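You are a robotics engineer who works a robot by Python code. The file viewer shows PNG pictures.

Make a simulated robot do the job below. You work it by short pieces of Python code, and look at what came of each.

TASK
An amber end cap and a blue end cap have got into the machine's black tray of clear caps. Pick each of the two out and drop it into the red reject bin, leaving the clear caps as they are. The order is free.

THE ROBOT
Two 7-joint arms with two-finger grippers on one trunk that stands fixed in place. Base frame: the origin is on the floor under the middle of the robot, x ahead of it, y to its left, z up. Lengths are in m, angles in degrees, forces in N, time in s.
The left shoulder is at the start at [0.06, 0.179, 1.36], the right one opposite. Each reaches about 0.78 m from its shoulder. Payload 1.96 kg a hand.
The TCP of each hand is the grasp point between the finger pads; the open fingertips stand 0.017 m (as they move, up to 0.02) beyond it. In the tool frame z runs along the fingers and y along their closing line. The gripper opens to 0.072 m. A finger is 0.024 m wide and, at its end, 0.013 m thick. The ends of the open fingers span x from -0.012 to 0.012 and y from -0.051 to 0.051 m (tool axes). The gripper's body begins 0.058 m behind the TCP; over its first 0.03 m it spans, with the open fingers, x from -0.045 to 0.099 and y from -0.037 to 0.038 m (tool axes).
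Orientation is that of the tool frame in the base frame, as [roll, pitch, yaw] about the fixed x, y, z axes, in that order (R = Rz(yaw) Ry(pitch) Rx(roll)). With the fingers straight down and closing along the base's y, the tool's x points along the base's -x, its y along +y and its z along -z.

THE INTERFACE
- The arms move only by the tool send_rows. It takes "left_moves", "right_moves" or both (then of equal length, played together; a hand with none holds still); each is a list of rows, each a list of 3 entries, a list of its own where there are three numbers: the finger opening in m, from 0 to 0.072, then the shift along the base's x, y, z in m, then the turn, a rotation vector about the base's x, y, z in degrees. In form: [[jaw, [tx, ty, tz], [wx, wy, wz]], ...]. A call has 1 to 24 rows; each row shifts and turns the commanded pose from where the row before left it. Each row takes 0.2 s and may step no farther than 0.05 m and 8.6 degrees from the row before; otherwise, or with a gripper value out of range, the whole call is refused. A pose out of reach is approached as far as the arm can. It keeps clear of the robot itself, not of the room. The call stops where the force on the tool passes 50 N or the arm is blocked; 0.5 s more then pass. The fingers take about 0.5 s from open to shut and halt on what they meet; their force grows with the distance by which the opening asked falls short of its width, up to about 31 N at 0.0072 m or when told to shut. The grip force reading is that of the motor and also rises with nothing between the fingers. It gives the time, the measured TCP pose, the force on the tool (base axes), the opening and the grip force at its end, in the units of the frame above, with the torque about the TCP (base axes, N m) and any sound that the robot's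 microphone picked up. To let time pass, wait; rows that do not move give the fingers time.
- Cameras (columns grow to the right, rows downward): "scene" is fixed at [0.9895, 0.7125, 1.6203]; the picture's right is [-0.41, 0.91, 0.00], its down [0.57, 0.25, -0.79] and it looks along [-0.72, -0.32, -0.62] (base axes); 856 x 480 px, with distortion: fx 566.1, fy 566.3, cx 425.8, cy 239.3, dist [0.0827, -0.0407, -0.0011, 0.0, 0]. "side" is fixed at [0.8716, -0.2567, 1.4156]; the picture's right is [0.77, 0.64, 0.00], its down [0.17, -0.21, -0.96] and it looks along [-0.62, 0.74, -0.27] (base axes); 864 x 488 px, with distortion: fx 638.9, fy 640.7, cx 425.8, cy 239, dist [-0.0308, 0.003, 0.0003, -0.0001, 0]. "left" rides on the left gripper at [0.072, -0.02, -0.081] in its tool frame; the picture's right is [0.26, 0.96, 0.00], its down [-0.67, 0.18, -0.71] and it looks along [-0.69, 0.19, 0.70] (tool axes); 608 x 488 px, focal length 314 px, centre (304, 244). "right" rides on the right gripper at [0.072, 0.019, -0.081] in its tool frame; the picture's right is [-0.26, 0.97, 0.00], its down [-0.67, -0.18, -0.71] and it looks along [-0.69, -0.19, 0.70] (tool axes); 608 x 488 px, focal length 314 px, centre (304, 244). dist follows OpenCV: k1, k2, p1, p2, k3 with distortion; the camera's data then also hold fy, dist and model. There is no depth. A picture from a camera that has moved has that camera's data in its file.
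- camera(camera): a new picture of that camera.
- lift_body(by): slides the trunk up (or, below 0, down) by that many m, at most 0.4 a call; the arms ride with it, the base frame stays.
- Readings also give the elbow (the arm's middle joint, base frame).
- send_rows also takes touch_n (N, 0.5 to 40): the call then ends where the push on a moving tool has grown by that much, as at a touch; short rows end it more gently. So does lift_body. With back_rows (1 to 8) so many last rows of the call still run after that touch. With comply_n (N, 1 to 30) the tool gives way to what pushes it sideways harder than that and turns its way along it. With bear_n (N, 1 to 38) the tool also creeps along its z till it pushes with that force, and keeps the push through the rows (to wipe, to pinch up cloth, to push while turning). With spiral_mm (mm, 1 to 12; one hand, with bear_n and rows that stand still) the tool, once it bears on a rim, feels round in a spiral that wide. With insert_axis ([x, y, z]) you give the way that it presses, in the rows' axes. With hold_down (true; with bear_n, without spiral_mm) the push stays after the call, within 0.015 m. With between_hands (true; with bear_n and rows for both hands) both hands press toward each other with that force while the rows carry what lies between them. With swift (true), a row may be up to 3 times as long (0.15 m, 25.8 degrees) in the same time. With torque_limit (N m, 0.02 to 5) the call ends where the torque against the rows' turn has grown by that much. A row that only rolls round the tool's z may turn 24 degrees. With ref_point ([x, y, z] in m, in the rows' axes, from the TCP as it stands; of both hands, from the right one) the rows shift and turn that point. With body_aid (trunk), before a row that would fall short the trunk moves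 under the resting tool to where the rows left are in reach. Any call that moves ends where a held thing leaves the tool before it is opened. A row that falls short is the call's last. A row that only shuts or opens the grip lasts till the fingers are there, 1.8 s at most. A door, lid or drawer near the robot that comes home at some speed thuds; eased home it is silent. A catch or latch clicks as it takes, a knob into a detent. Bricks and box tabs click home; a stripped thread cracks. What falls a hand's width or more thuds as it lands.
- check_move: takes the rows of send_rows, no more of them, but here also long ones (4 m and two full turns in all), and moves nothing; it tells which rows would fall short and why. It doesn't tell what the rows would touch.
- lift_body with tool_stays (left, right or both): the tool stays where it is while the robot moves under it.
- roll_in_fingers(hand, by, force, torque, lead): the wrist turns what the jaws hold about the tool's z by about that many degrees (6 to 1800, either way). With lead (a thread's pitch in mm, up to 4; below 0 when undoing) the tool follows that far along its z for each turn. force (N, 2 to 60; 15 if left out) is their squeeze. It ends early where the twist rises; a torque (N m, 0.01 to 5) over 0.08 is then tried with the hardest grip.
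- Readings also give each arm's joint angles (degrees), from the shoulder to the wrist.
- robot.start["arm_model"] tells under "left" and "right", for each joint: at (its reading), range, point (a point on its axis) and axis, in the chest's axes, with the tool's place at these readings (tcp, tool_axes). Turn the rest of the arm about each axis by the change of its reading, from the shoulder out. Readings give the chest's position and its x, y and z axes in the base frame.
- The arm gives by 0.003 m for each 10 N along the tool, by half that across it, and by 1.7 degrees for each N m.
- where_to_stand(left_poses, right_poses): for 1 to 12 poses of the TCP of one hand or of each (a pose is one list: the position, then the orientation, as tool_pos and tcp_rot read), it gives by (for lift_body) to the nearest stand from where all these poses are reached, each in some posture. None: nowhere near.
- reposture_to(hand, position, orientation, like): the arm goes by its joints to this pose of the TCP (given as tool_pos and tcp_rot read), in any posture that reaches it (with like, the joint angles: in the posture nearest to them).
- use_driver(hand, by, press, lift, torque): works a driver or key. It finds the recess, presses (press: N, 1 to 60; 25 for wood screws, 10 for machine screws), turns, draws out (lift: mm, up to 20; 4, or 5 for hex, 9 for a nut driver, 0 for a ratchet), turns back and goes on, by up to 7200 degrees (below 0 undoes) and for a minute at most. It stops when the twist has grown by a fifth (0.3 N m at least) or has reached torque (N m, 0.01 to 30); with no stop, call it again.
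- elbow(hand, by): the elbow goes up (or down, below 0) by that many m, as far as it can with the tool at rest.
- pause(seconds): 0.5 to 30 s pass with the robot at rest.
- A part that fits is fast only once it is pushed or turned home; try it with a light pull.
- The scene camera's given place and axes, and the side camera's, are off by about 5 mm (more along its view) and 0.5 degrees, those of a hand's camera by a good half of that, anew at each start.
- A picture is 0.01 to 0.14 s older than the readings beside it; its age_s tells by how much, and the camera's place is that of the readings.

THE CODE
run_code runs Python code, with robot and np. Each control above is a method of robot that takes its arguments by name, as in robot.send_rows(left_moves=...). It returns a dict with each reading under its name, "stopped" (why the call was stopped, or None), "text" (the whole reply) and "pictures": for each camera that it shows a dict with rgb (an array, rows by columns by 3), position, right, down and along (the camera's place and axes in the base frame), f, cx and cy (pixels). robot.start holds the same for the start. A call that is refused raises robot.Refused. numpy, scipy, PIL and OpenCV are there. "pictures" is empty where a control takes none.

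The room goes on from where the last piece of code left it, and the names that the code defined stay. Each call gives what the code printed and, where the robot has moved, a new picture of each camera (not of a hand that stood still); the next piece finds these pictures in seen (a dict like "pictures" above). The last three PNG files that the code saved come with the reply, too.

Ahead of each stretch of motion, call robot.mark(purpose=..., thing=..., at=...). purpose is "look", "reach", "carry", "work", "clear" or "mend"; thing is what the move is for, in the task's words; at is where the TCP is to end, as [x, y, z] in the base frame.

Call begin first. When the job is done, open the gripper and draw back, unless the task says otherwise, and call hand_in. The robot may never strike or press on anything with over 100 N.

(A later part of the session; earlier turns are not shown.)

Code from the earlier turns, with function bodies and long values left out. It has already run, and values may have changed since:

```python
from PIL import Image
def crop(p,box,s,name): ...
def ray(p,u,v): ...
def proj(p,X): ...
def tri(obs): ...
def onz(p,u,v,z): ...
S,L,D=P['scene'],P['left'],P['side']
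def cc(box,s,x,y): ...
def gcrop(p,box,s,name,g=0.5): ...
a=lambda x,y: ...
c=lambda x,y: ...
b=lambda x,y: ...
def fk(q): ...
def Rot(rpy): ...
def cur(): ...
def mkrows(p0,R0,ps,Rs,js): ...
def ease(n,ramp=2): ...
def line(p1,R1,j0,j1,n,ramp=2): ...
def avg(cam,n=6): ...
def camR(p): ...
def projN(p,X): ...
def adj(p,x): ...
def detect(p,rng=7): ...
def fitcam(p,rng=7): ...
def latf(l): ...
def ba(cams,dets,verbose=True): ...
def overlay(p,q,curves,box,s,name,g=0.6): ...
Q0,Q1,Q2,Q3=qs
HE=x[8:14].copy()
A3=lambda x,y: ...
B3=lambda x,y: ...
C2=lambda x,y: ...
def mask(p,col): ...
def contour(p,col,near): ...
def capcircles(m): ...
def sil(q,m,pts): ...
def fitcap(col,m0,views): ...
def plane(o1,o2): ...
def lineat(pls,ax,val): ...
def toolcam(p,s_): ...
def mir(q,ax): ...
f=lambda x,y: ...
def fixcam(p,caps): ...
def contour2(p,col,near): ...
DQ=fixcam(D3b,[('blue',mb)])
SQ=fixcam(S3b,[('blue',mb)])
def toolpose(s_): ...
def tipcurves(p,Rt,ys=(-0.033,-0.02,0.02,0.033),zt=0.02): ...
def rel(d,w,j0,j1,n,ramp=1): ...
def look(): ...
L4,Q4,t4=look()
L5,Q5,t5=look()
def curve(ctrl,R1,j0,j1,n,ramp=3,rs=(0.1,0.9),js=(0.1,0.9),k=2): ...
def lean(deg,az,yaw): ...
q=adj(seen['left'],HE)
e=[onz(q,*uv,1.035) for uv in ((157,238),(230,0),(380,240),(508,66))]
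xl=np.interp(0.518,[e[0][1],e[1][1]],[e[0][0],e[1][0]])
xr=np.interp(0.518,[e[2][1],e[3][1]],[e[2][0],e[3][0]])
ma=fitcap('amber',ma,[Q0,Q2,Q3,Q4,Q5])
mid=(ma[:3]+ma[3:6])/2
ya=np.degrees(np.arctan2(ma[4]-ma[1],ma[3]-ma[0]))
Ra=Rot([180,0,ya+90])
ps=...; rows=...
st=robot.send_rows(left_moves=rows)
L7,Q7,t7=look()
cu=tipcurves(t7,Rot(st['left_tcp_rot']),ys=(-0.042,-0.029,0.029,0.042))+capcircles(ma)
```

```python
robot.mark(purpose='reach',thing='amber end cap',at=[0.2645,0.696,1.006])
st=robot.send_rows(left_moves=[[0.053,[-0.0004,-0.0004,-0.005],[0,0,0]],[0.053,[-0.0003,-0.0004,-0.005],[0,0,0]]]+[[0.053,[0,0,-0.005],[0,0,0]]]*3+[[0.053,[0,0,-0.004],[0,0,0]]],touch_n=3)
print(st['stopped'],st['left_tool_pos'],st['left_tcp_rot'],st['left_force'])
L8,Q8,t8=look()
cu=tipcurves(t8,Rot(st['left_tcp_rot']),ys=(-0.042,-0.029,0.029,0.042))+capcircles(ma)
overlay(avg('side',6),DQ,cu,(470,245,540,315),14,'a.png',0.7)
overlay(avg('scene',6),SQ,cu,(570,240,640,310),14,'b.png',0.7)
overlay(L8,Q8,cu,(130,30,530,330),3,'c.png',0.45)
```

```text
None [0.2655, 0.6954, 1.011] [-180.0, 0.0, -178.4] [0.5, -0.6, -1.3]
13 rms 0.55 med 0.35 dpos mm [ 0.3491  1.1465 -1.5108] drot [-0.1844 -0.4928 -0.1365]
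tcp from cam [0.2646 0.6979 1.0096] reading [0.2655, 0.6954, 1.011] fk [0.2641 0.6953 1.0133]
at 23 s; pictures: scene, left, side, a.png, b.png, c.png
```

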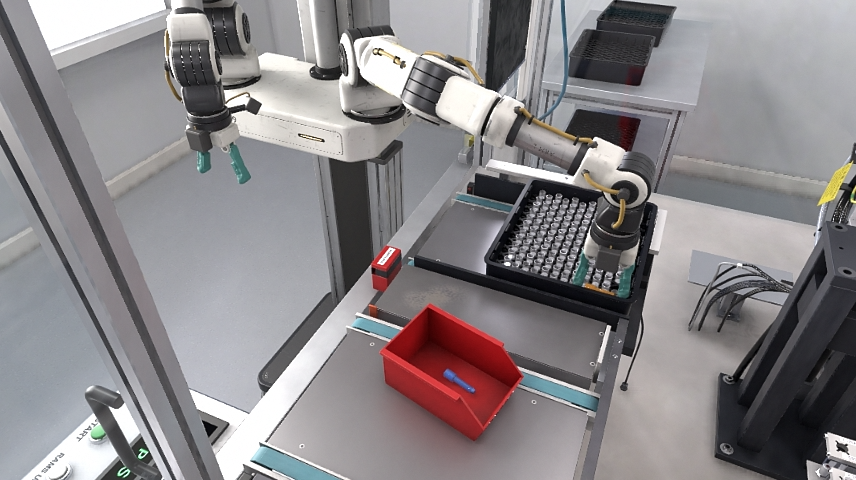

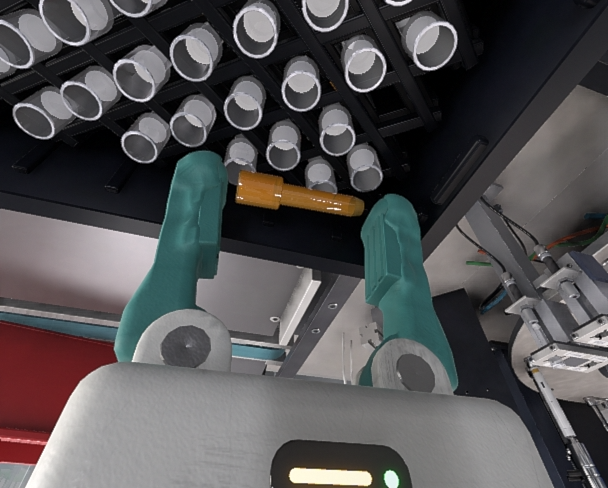

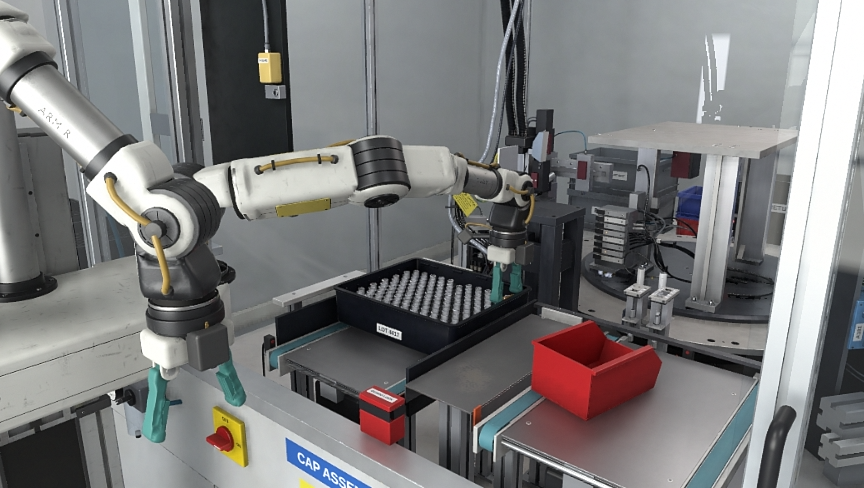

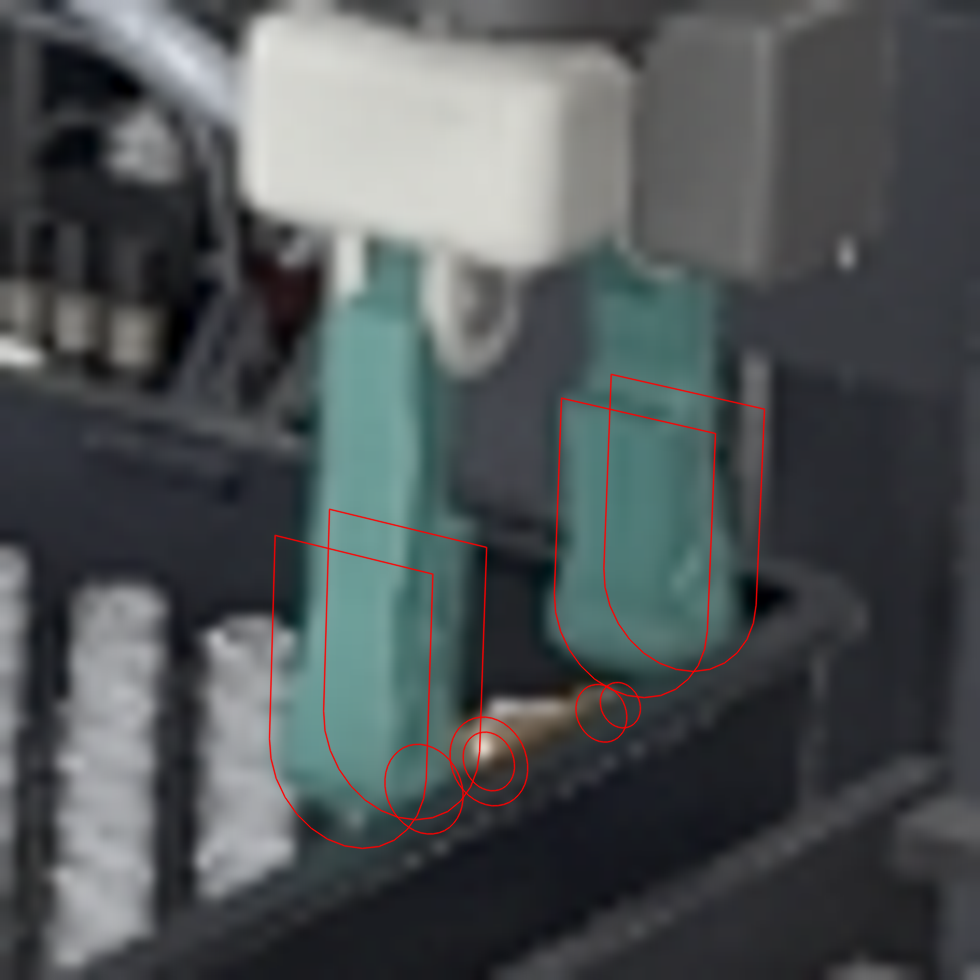

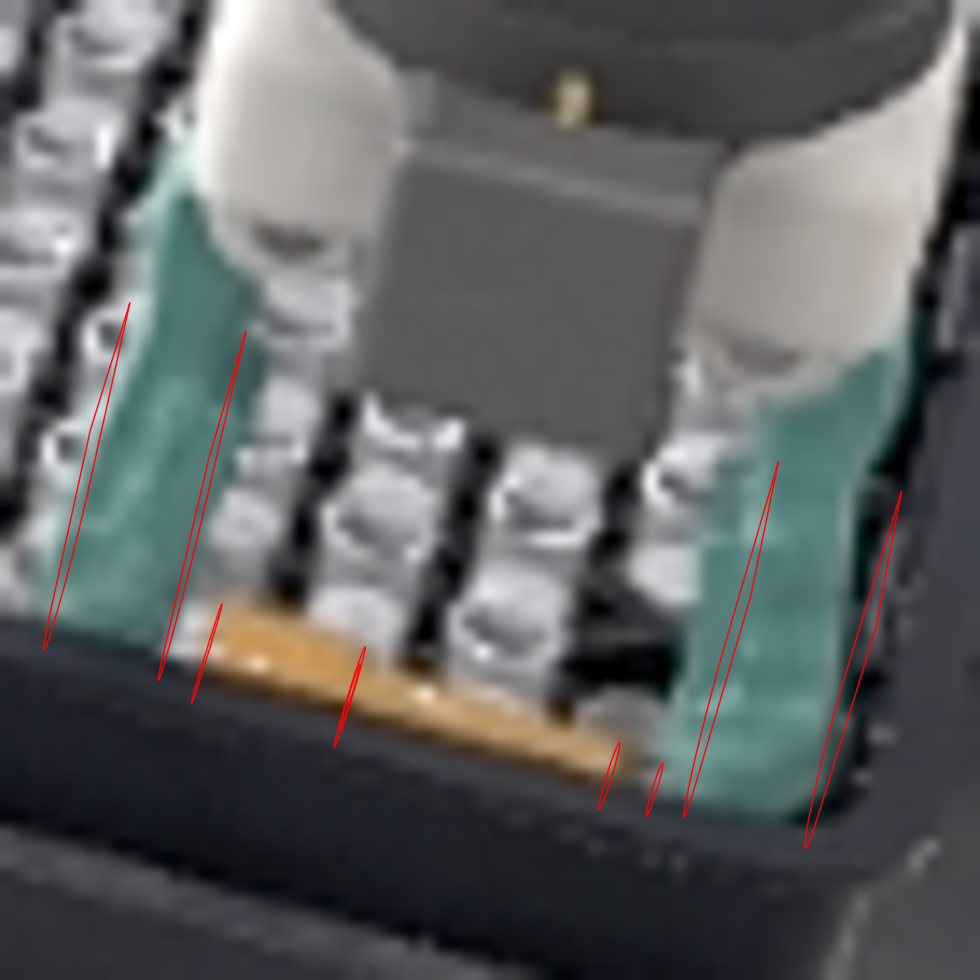

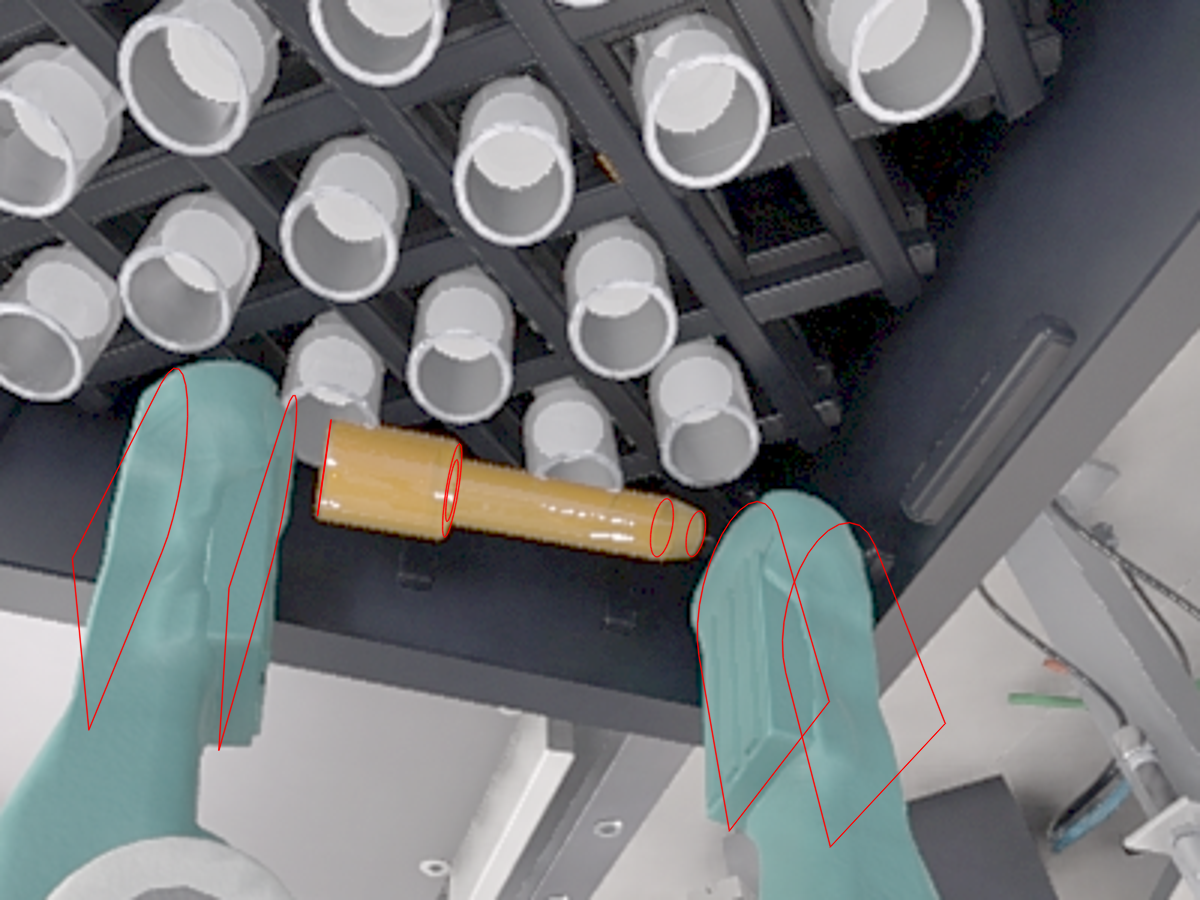

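```python
st=robot.send_rows(left_moves=[[0.053,[0.0005,0.0005,-0.002],[0,0,0]],[0.053,[0.0003,0.0004,-0.0014],[0,0,0]],[0.053,[0,0,-0.0008],[0,0,0]],[0.053,[0,0,-0.0005],[0,0,0]]],touch_n=3)
print(st['stopped'],st['left_tool_pos'],st['left_force'])
L9,Q9,t9=look()
if not st['stopped']:
    st=robot.send_rows(left_moves=[[0.042,[0,0,0],[0,0,0]]])
print(st['text'])
L10,Q10,t10=look()
cu=capcircles(ma)
overlay(avg('side',6),DQ,cu,(470,245,540,315),14,'a.png',0.7)
overlay(avg('scene',6),SQ,cu,(570,240,640,310),14,'b.png',0.7)
overlay(L10,Q10,cu,(160,90,460,290),4,'c.png',0.5)
```

```text
None [0.2651, 0.6989, 1.0082] [0.1, 0.3, 0.1]
12 rms 0.33 med 0.19 dpos mm [ 0.7303  1.4626 -0.3922] drot [-0.3322 -0.0902 -0.1235]
tcp from cam [0.2658 0.7    1.0057] reading [0.2651, 0.6989, 1.0082] fk [0.2653 0.6969 1.0089]
clock: 24.8
left_tool_pos: [0.2656, 0.6976, 1.0065]
left_tcp_rot: [-179.9, -0.1, -178.4]
left_force: [0.6, -0.5, 1.0]
left_mean force: [-0.03, -0.06, 0.16]
left_wrist_torque: [0.03, -0.02, -0.03]
left_width: 0.0495
left_finger_force: 30.8
left_joint angles: [45.1, 79.4, -60.1, 50.2, -118.2, -75.1, 92.8]
left_elbow: [0.2279, 0.3896, 1.2632]
right_tool_pos: [0.3401, 0.0235, 1.0951]
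right_tcp_rot: [-179.9, -0.1, 180.0]
right_force: [-0.3, 0.1, -0.7]
right_mean force: [-0.13, -0.1, 0.3]
right_wrist_torque: [0.01, -0.02, 0.02]
right_width: 0.072
right_finger_force: 0.0
right_joint angles: [-30.6, 14.0, 5.4, 121.6, -1.8, 44.5, 37.1]
right_elbow: [0.1428, -0.1251, 1.4858]
left joints allow a turn about the tool's z of: [270.0, -80.0]
trunk travel left (down, up): [-0.775, 0.215]
chest position: [0.0015, 0.0032, 1.2292]
chest axes: [[1.0, 0.0, -0.0012], [0.0, 1.0, -0.002], [0.0012, 0.002, 1.0]]
12 rms 0.5 med 0.33 dpos mm [ 1.2044  1.6626 -0.1148] drot [-0.2283  0.0148  0.0495]
tcp from cam [0.2669 0.699  1.0048] reading [0.2656, 0.6976, 1.0065] fk [0.2658 0.6965 1.0085]
at 25 s; pictures: scene, left, side, a.png, b.png, c.png
```

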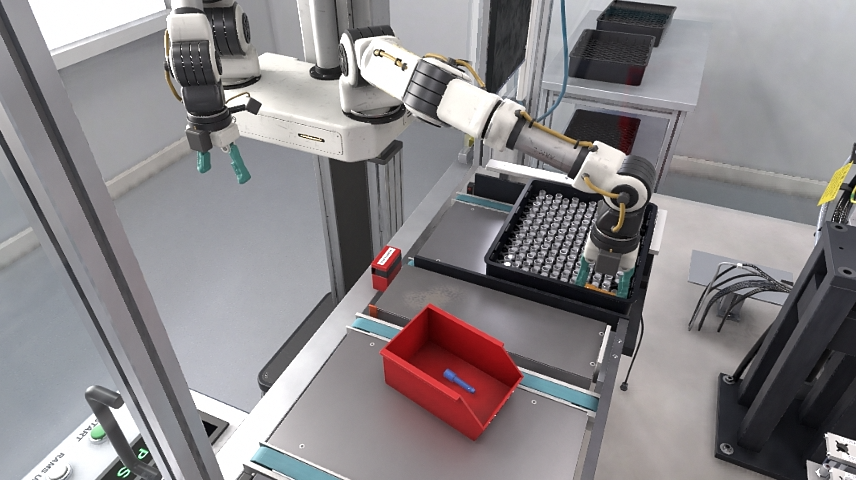

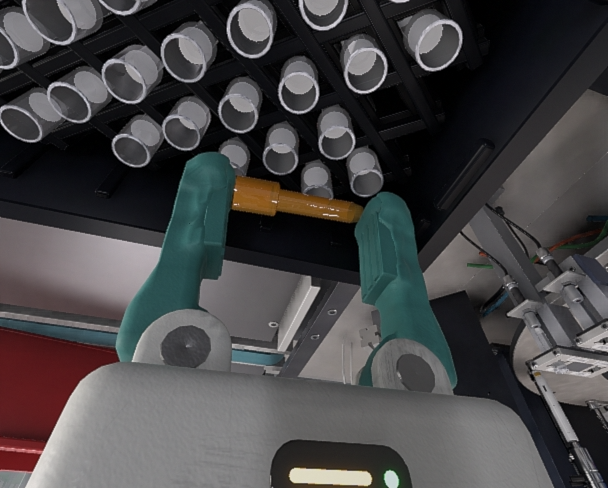

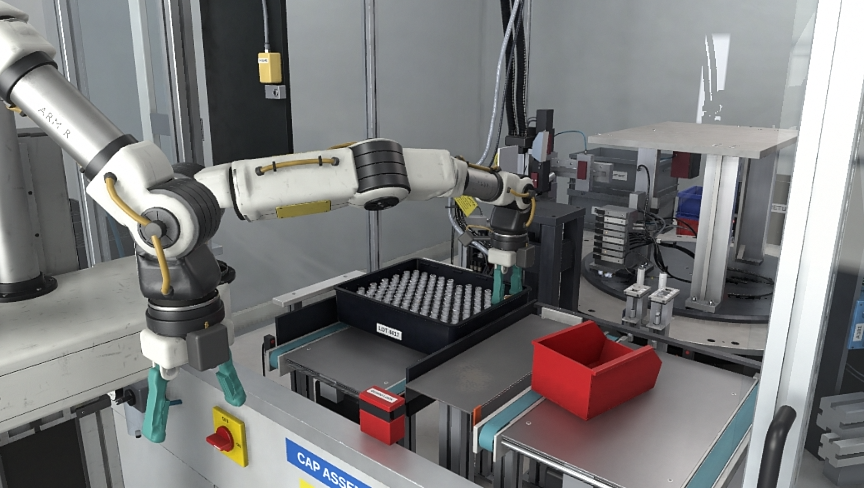

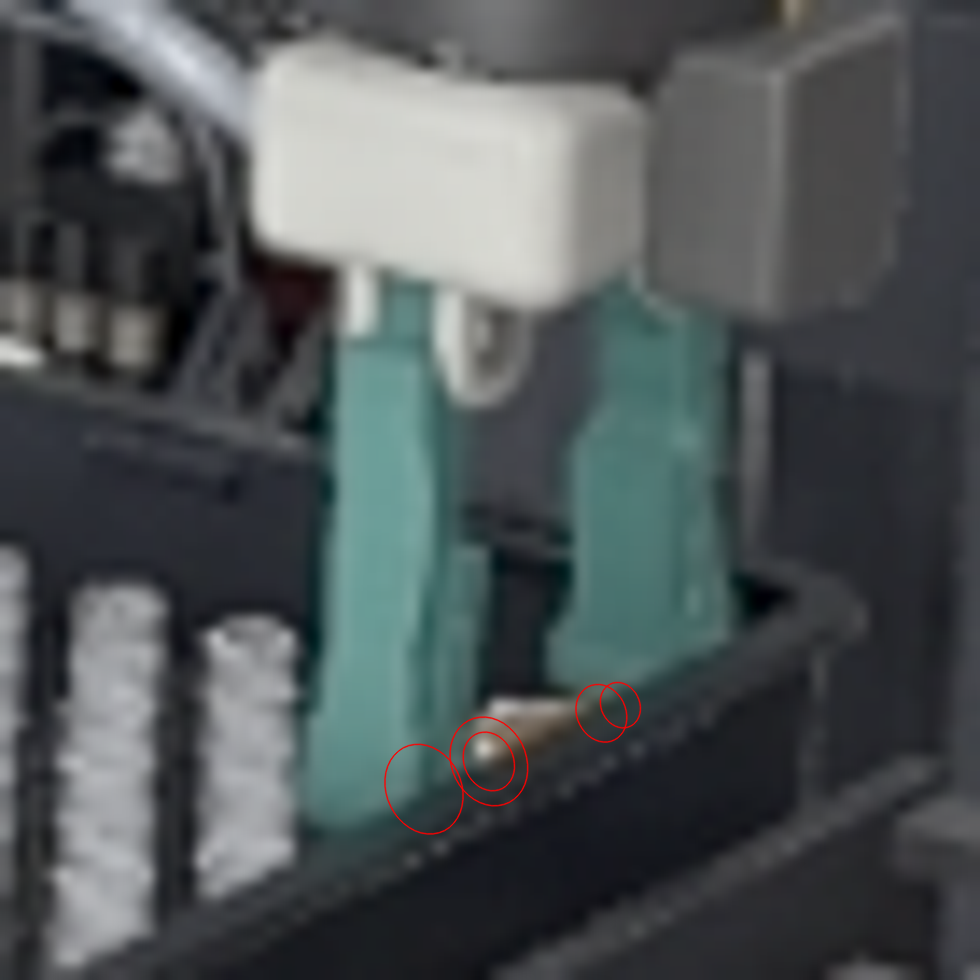

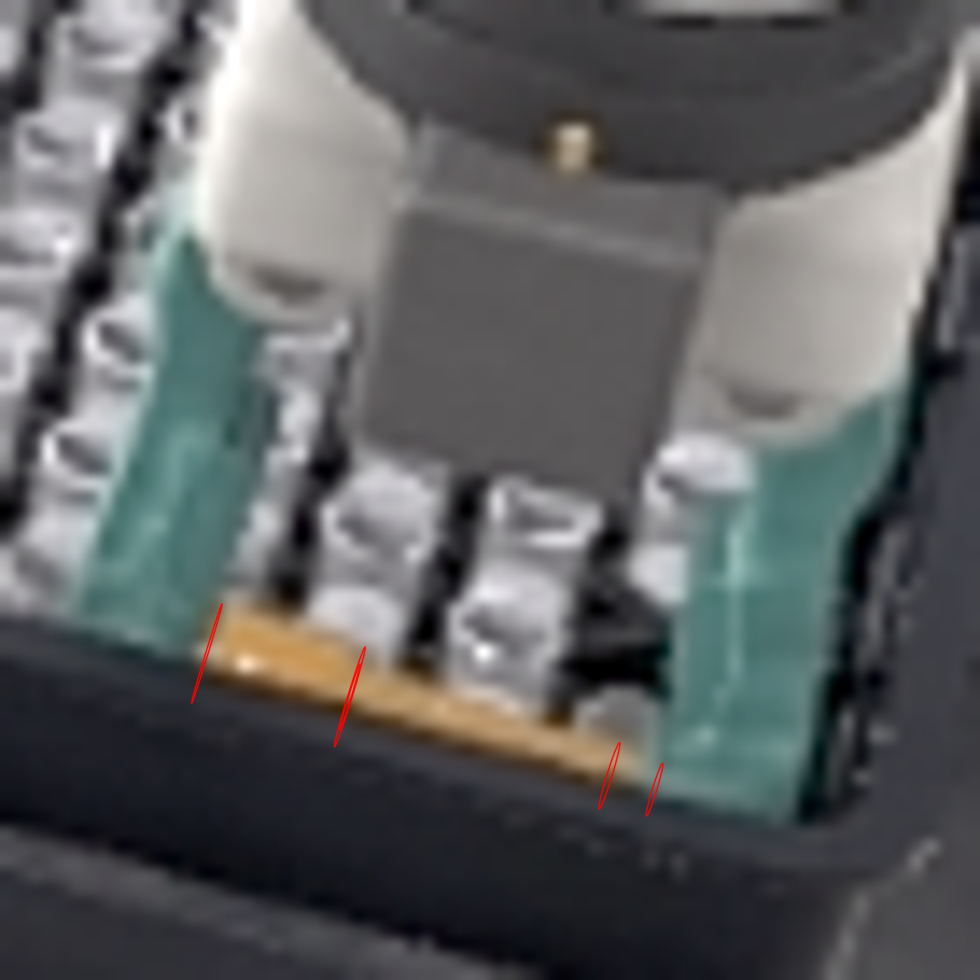

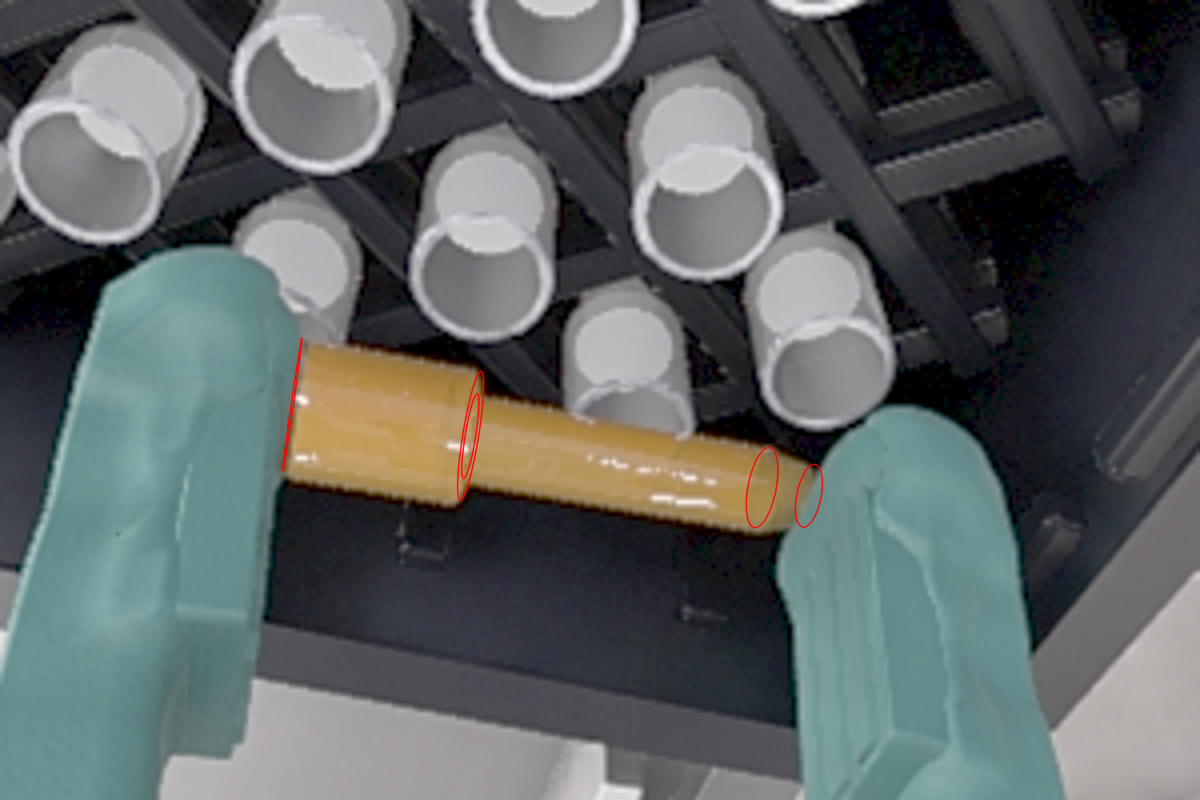

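```python
robot.mark(purpose='carry',thing='amber end cap',at=[0.519,0.53,1.016])
st=robot.send_rows(left_moves=rel([-0.001,-0.002,0.034],[0,0,0],0.042,0.042,4))
print(st['stopped'],st['left_tool_pos'],st['left_force'],st['left_width'],st['left_finger_force'])
L11=avg('left',2)
overlay(L11,Q10,capcircles(ma),(160,90,460,290),4,'c.png',0.5)
Rb2=lean(9,30,168)
rows,ps=curve([[0.268,0.685,1.095],[0.40,0.60,1.10],[0.51,0.532,1.105],[0.516,0.529,1.07]],Rb2,0.042,0.042,14)
print(ps);print(robot.check_move(left_moves=rows+rel([0.004,0.002,-0.055],[0,0,0],0.042,0.042,4))['text'])
```

```text
None [0.2648, 0.6949, 1.0406] [0.5, 0.0, 1.0] 0.0495 29.8
[[0.2656 0.6933 1.0482]
 [0.2695 0.6888 1.0626]
 [0.2812 0.6787 1.0799]
 [0.3041 0.6623 1.0928]
 [0.3298 0.6452 1.0973]
 [0.356  0.6284 1.0983]
 [0.3823 0.6116 1.0994]
 [0.4087 0.5949 1.1005]
 [0.4351 0.5784 1.1016]
 [0.4616 0.5619 1.1027]
 [0.488  0.5457 1.0995]
 [0.506  0.5348 1.0898]
 [0.514  0.5301 1.0774]
 [0.516  0.529  1.07  ]]
every row is in reach
at 26 s; pictures: scene, left, side, c.png
```

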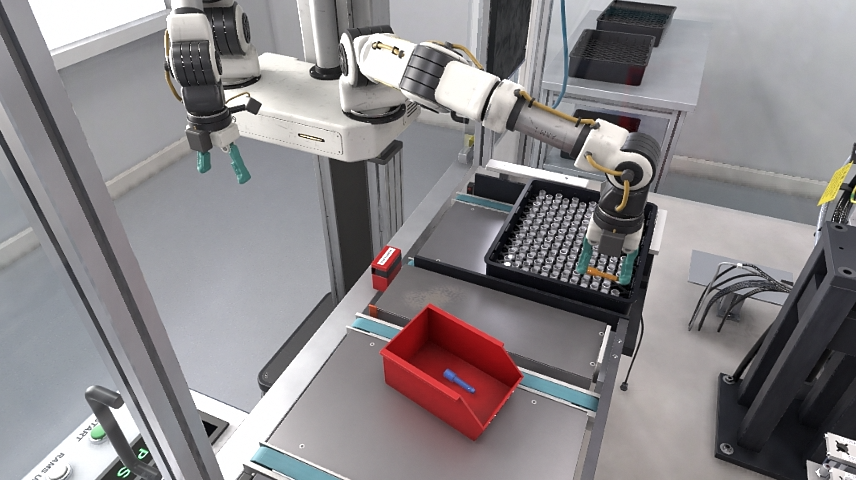

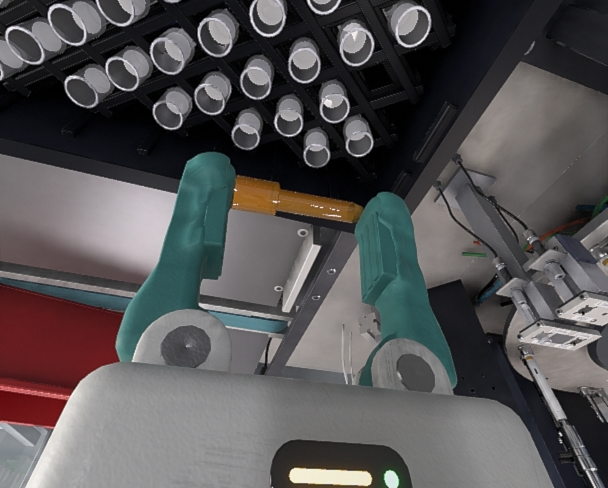

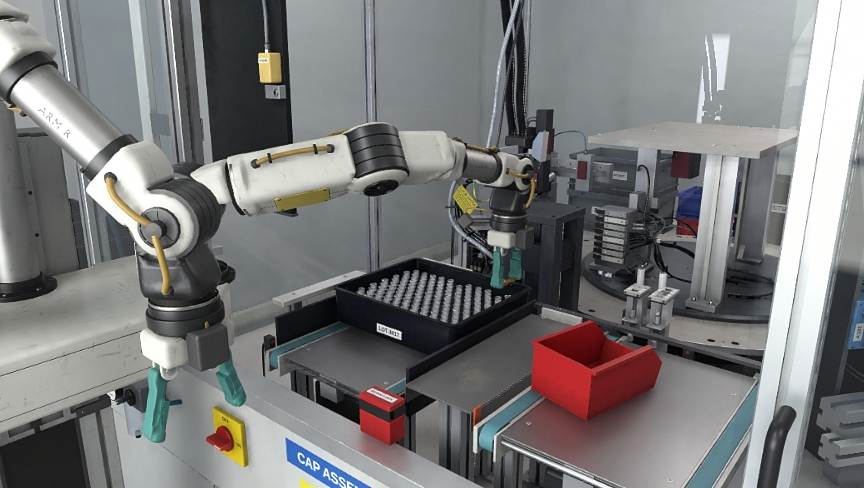

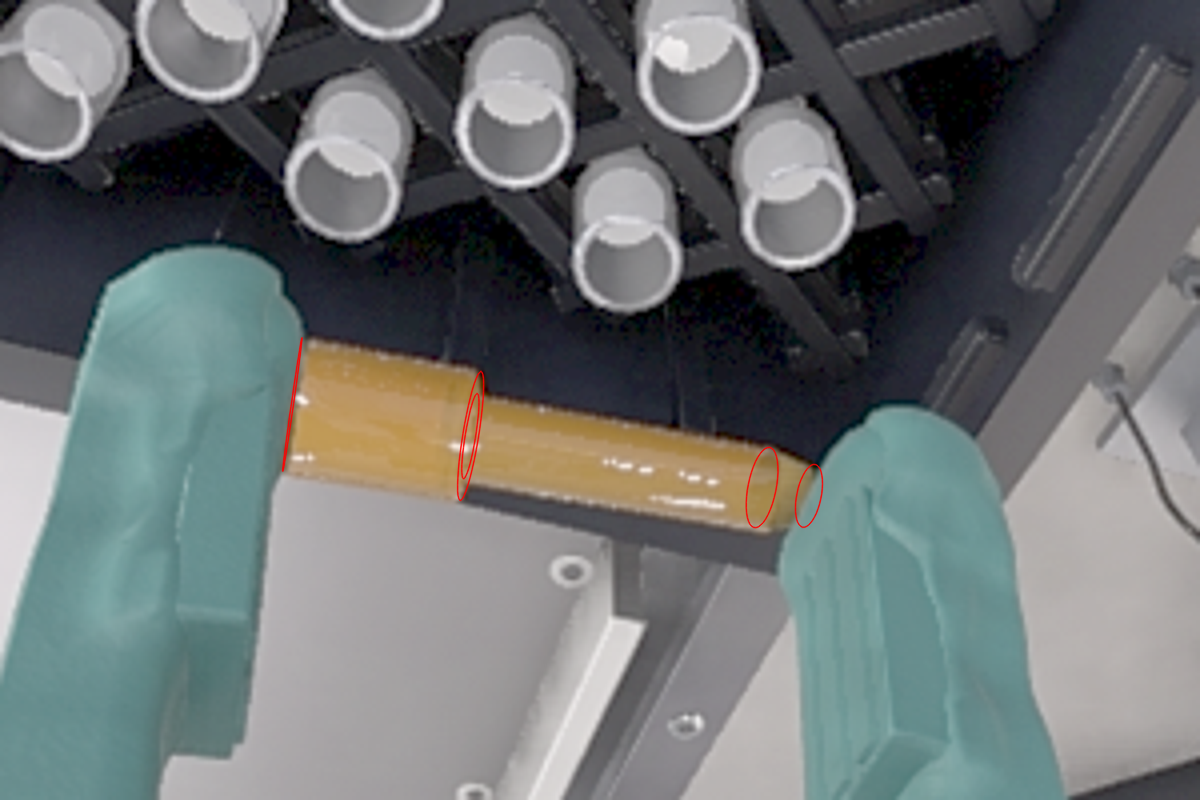

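```python
rows,ps=curve([[0.268,0.685,1.095],[0.40,0.60,1.10],[0.512,0.531,1.11],[0.518,0.530,1.06],[0.520,0.531,1.015]],Rb2,0.042,0.042,18,rs=(0.08,0.75))
print(ps[-8:]);chk=robot.check_move(left_moves=rows)['text'];print(chk)
if 'every row is in reach' in chk:
    robot.mark(purpose='carry',thing='amber end cap',at=[0.520,0.531,1.015])
    st=robot.send_rows(left_moves=rows)
    print(st['stopped'],st['left_tool_pos'],st['left_force'],st['left_width'],st['left_finger_force'])
    if not st['stopped'] and st['left_width']>0.047:
        robot.mark(purpose='clear',thing='amber end cap',at=[0.520,0.531,1.015])
        st=robot.send_rows(left_moves=[[0.062,[0,0,0],[0,0,0]]]);print(st['text'])
```

```text
[[0.4549 0.5662 1.1049]
 [0.478  0.552  1.1058]
 [0.5009 0.5383 1.1017]
 [0.5153 0.5305 1.0826]
 [0.5177 0.5304 1.0556]
 [0.519  0.5306 1.0353]
 [0.5197 0.5309 1.0218]
 [0.52   0.531  1.015 ]]
every row is in reach
None [0.52, 0.5315, 1.0151] [0.4, -0.4, -0.4] 0.0495 30.9
clock: 30.7
left_tool_pos: [0.5205, 0.5314, 1.0147]
left_tcp_rot: [174.2, 6.9, 167.7]
left_force: [-0.6, 0.9, 0.3]
left_mean force: [-0.18, -0.05, -0.08]
left_wrist_torque: [0.01, 0.01, 0.01]
left_width: 0.0624
left_finger_force: 0.1
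left_joint angles: [13.8, 75.3, -55.8, 55.4, -117.6, -64.7, 106.8]
left_elbow: [0.3125, 0.2689, 1.2808]
right_tool_pos: [0.3401, 0.0235, 1.0951]
right_tcp_rot: [-179.9, -0.1, 180.0]
right_force: [-0.2, 0.2, -0.2]
right_mean force: [-0.25, -0.01, 0.07]
right_wrist_torque: [-0.02, -0.01, 0.03]
right_width: 0.072
right_finger_force: 0.0
right_joint angles: [-30.7, 14.0, 5.4, 121.7, -1.9, 44.4, 37.3]
right_elbow: [0.144, -0.1253, 1.483]
left joints allow a turn about the tool's z of: [290.0, -60.0]
trunk travel left (down, up): [-0.775, 0.215]
chest position: [0.0021, 0.0008, 1.2277]
chest axes: [[1.0, 0.0, -0.0019], [0.0, 1.0, -0.0014], [0.0019, 0.0014, 1.0]]
at 31 s; pictures: scene, left, side
```

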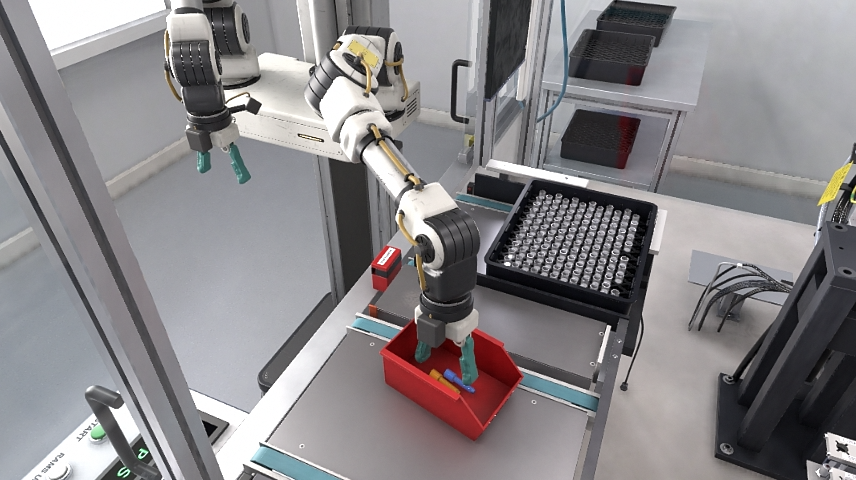

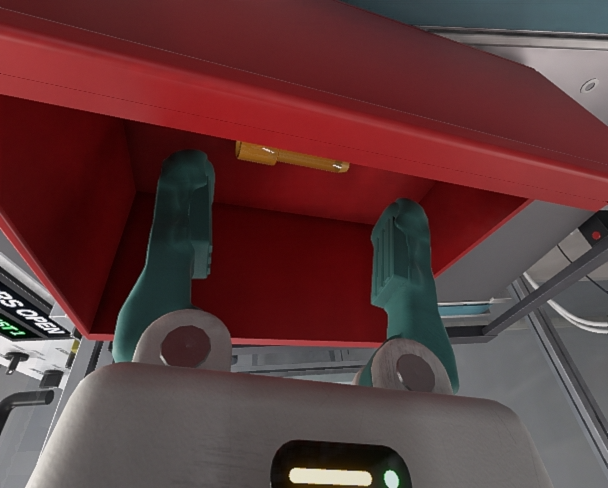

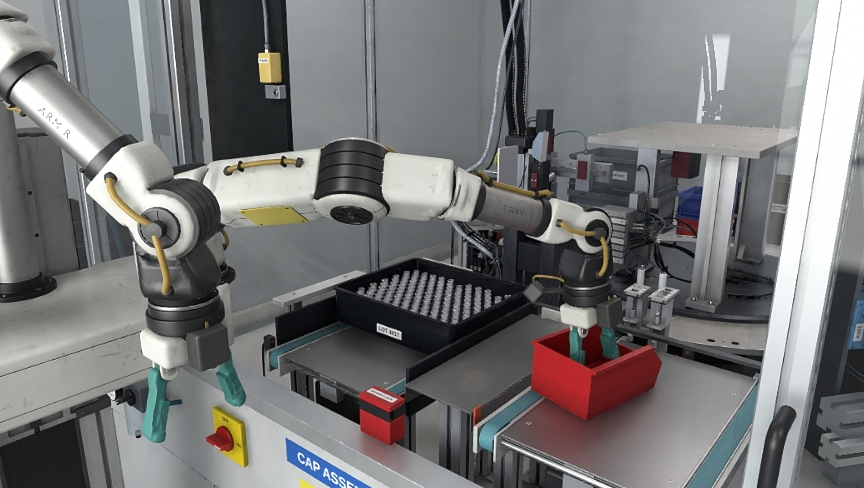

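```python
robot.mark(purpose='clear',thing='red reject bin',at=[0.44,0.48,1.16])
rows,ps=curve([[0.513,0.528,1.12],[0.44,0.48,1.16]],cur()[1],0.062,0.072,8,ramp=2,js=(0.3,0.8))
st=robot.send_rows(left_moves=rows);print(st['stopped'],st['left_tool_pos'],st['left_force'],st['left_width'])
SE=avg('scene',4)
box=(360,165,680,450)
im=np.hstack([S['rgb'][box[1]:box[3],box[0]:box[2]],SE['rgb'][box[1]:box[3],box[0]:box[2]]])
Image.fromarray(im).resize((im.shape[1]*3,im.shape[0]*3),Image.BICUBIC).save('a.png')
```

```text
None [0.4389, 0.4792, 1.16] [0.6, 0.5, -0.3] 0.0719
at 33 s; pictures: scene, left, side, a.png
```

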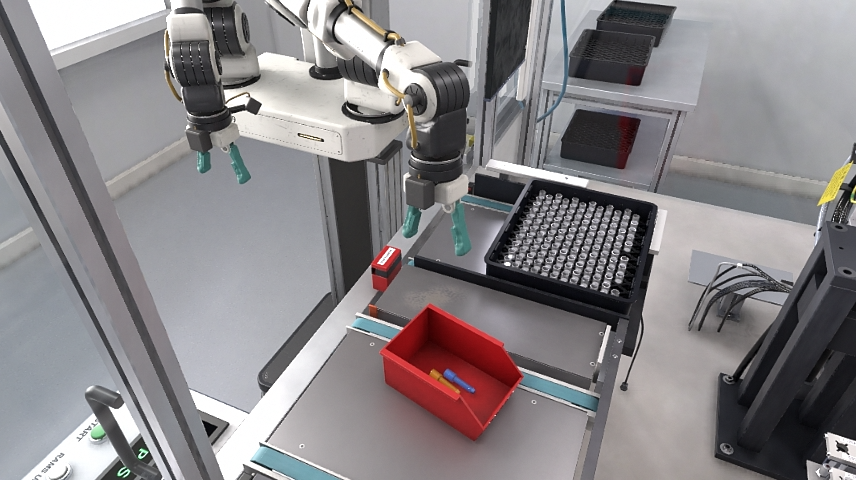

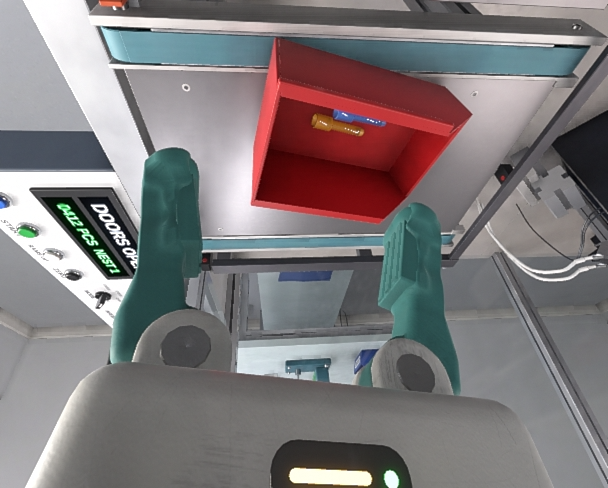

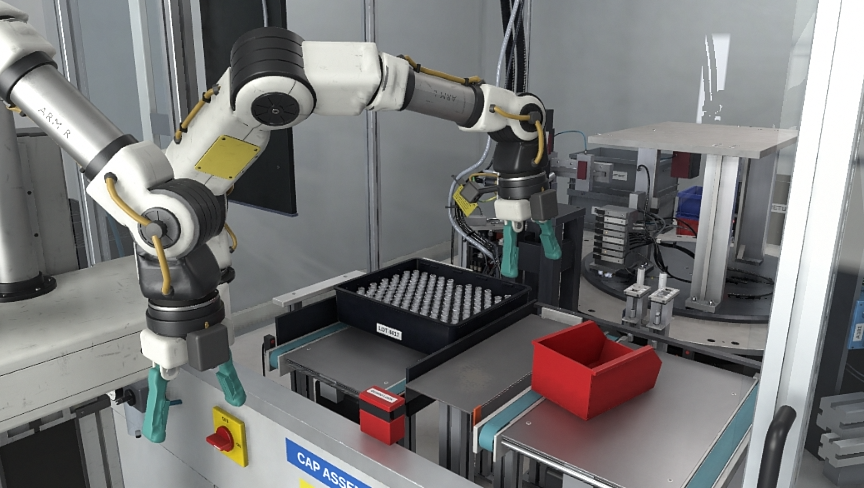

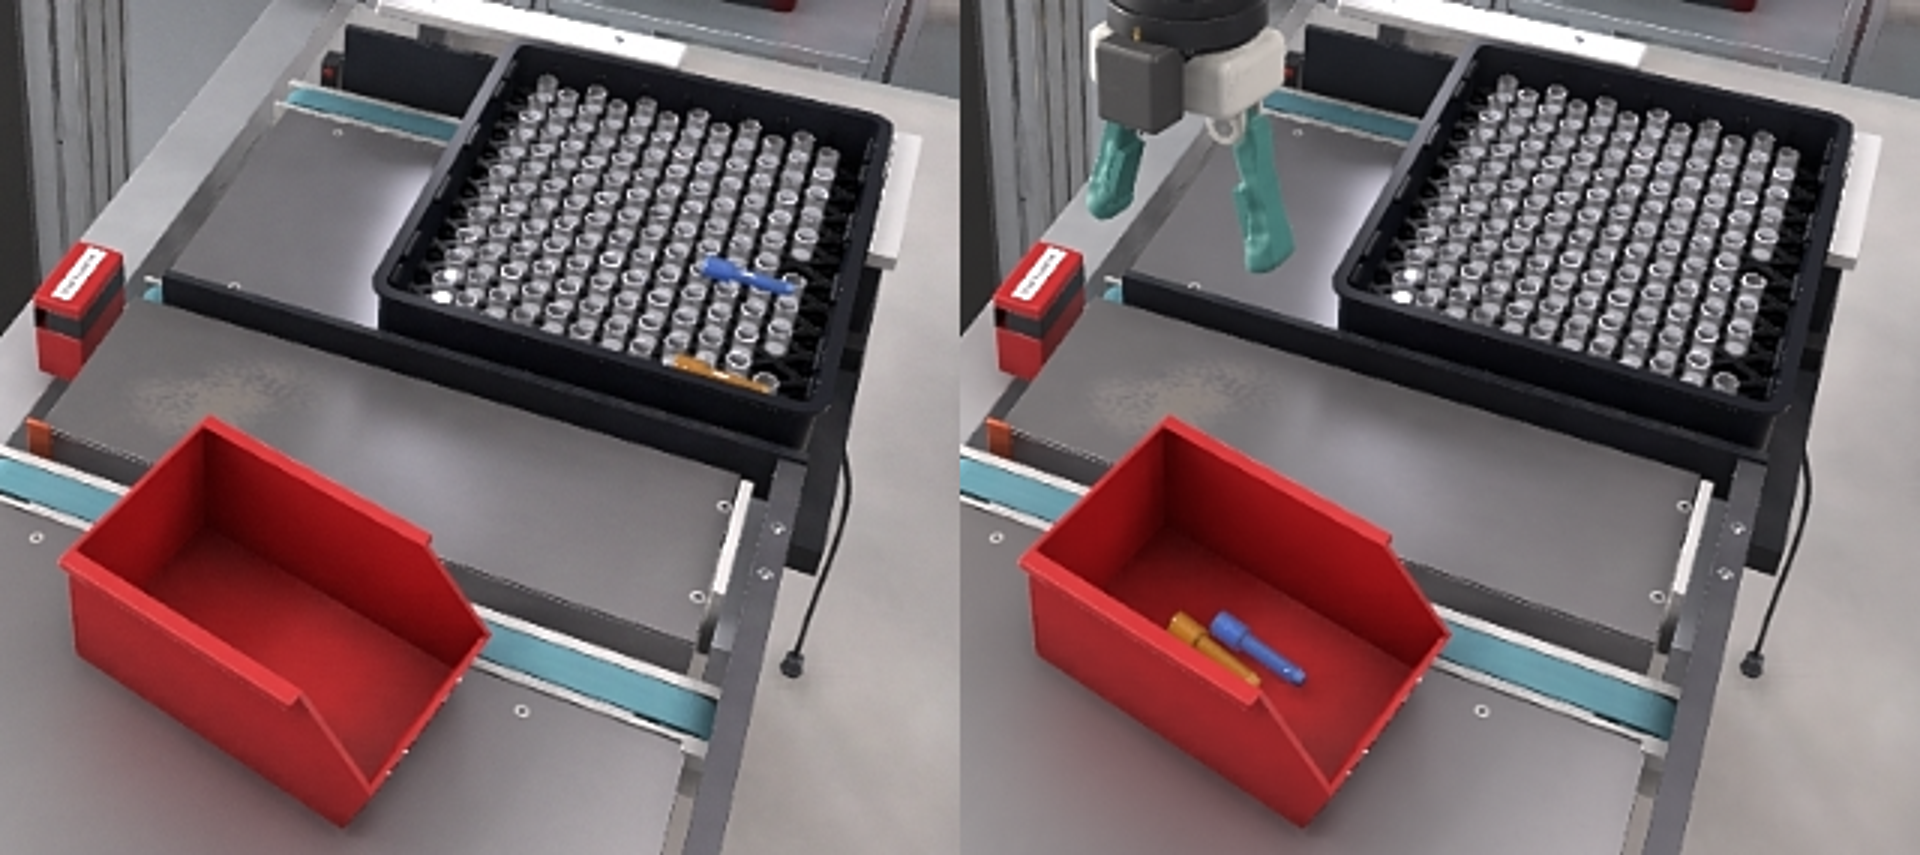

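Request:
hand_in()

```text
Handed in.
```

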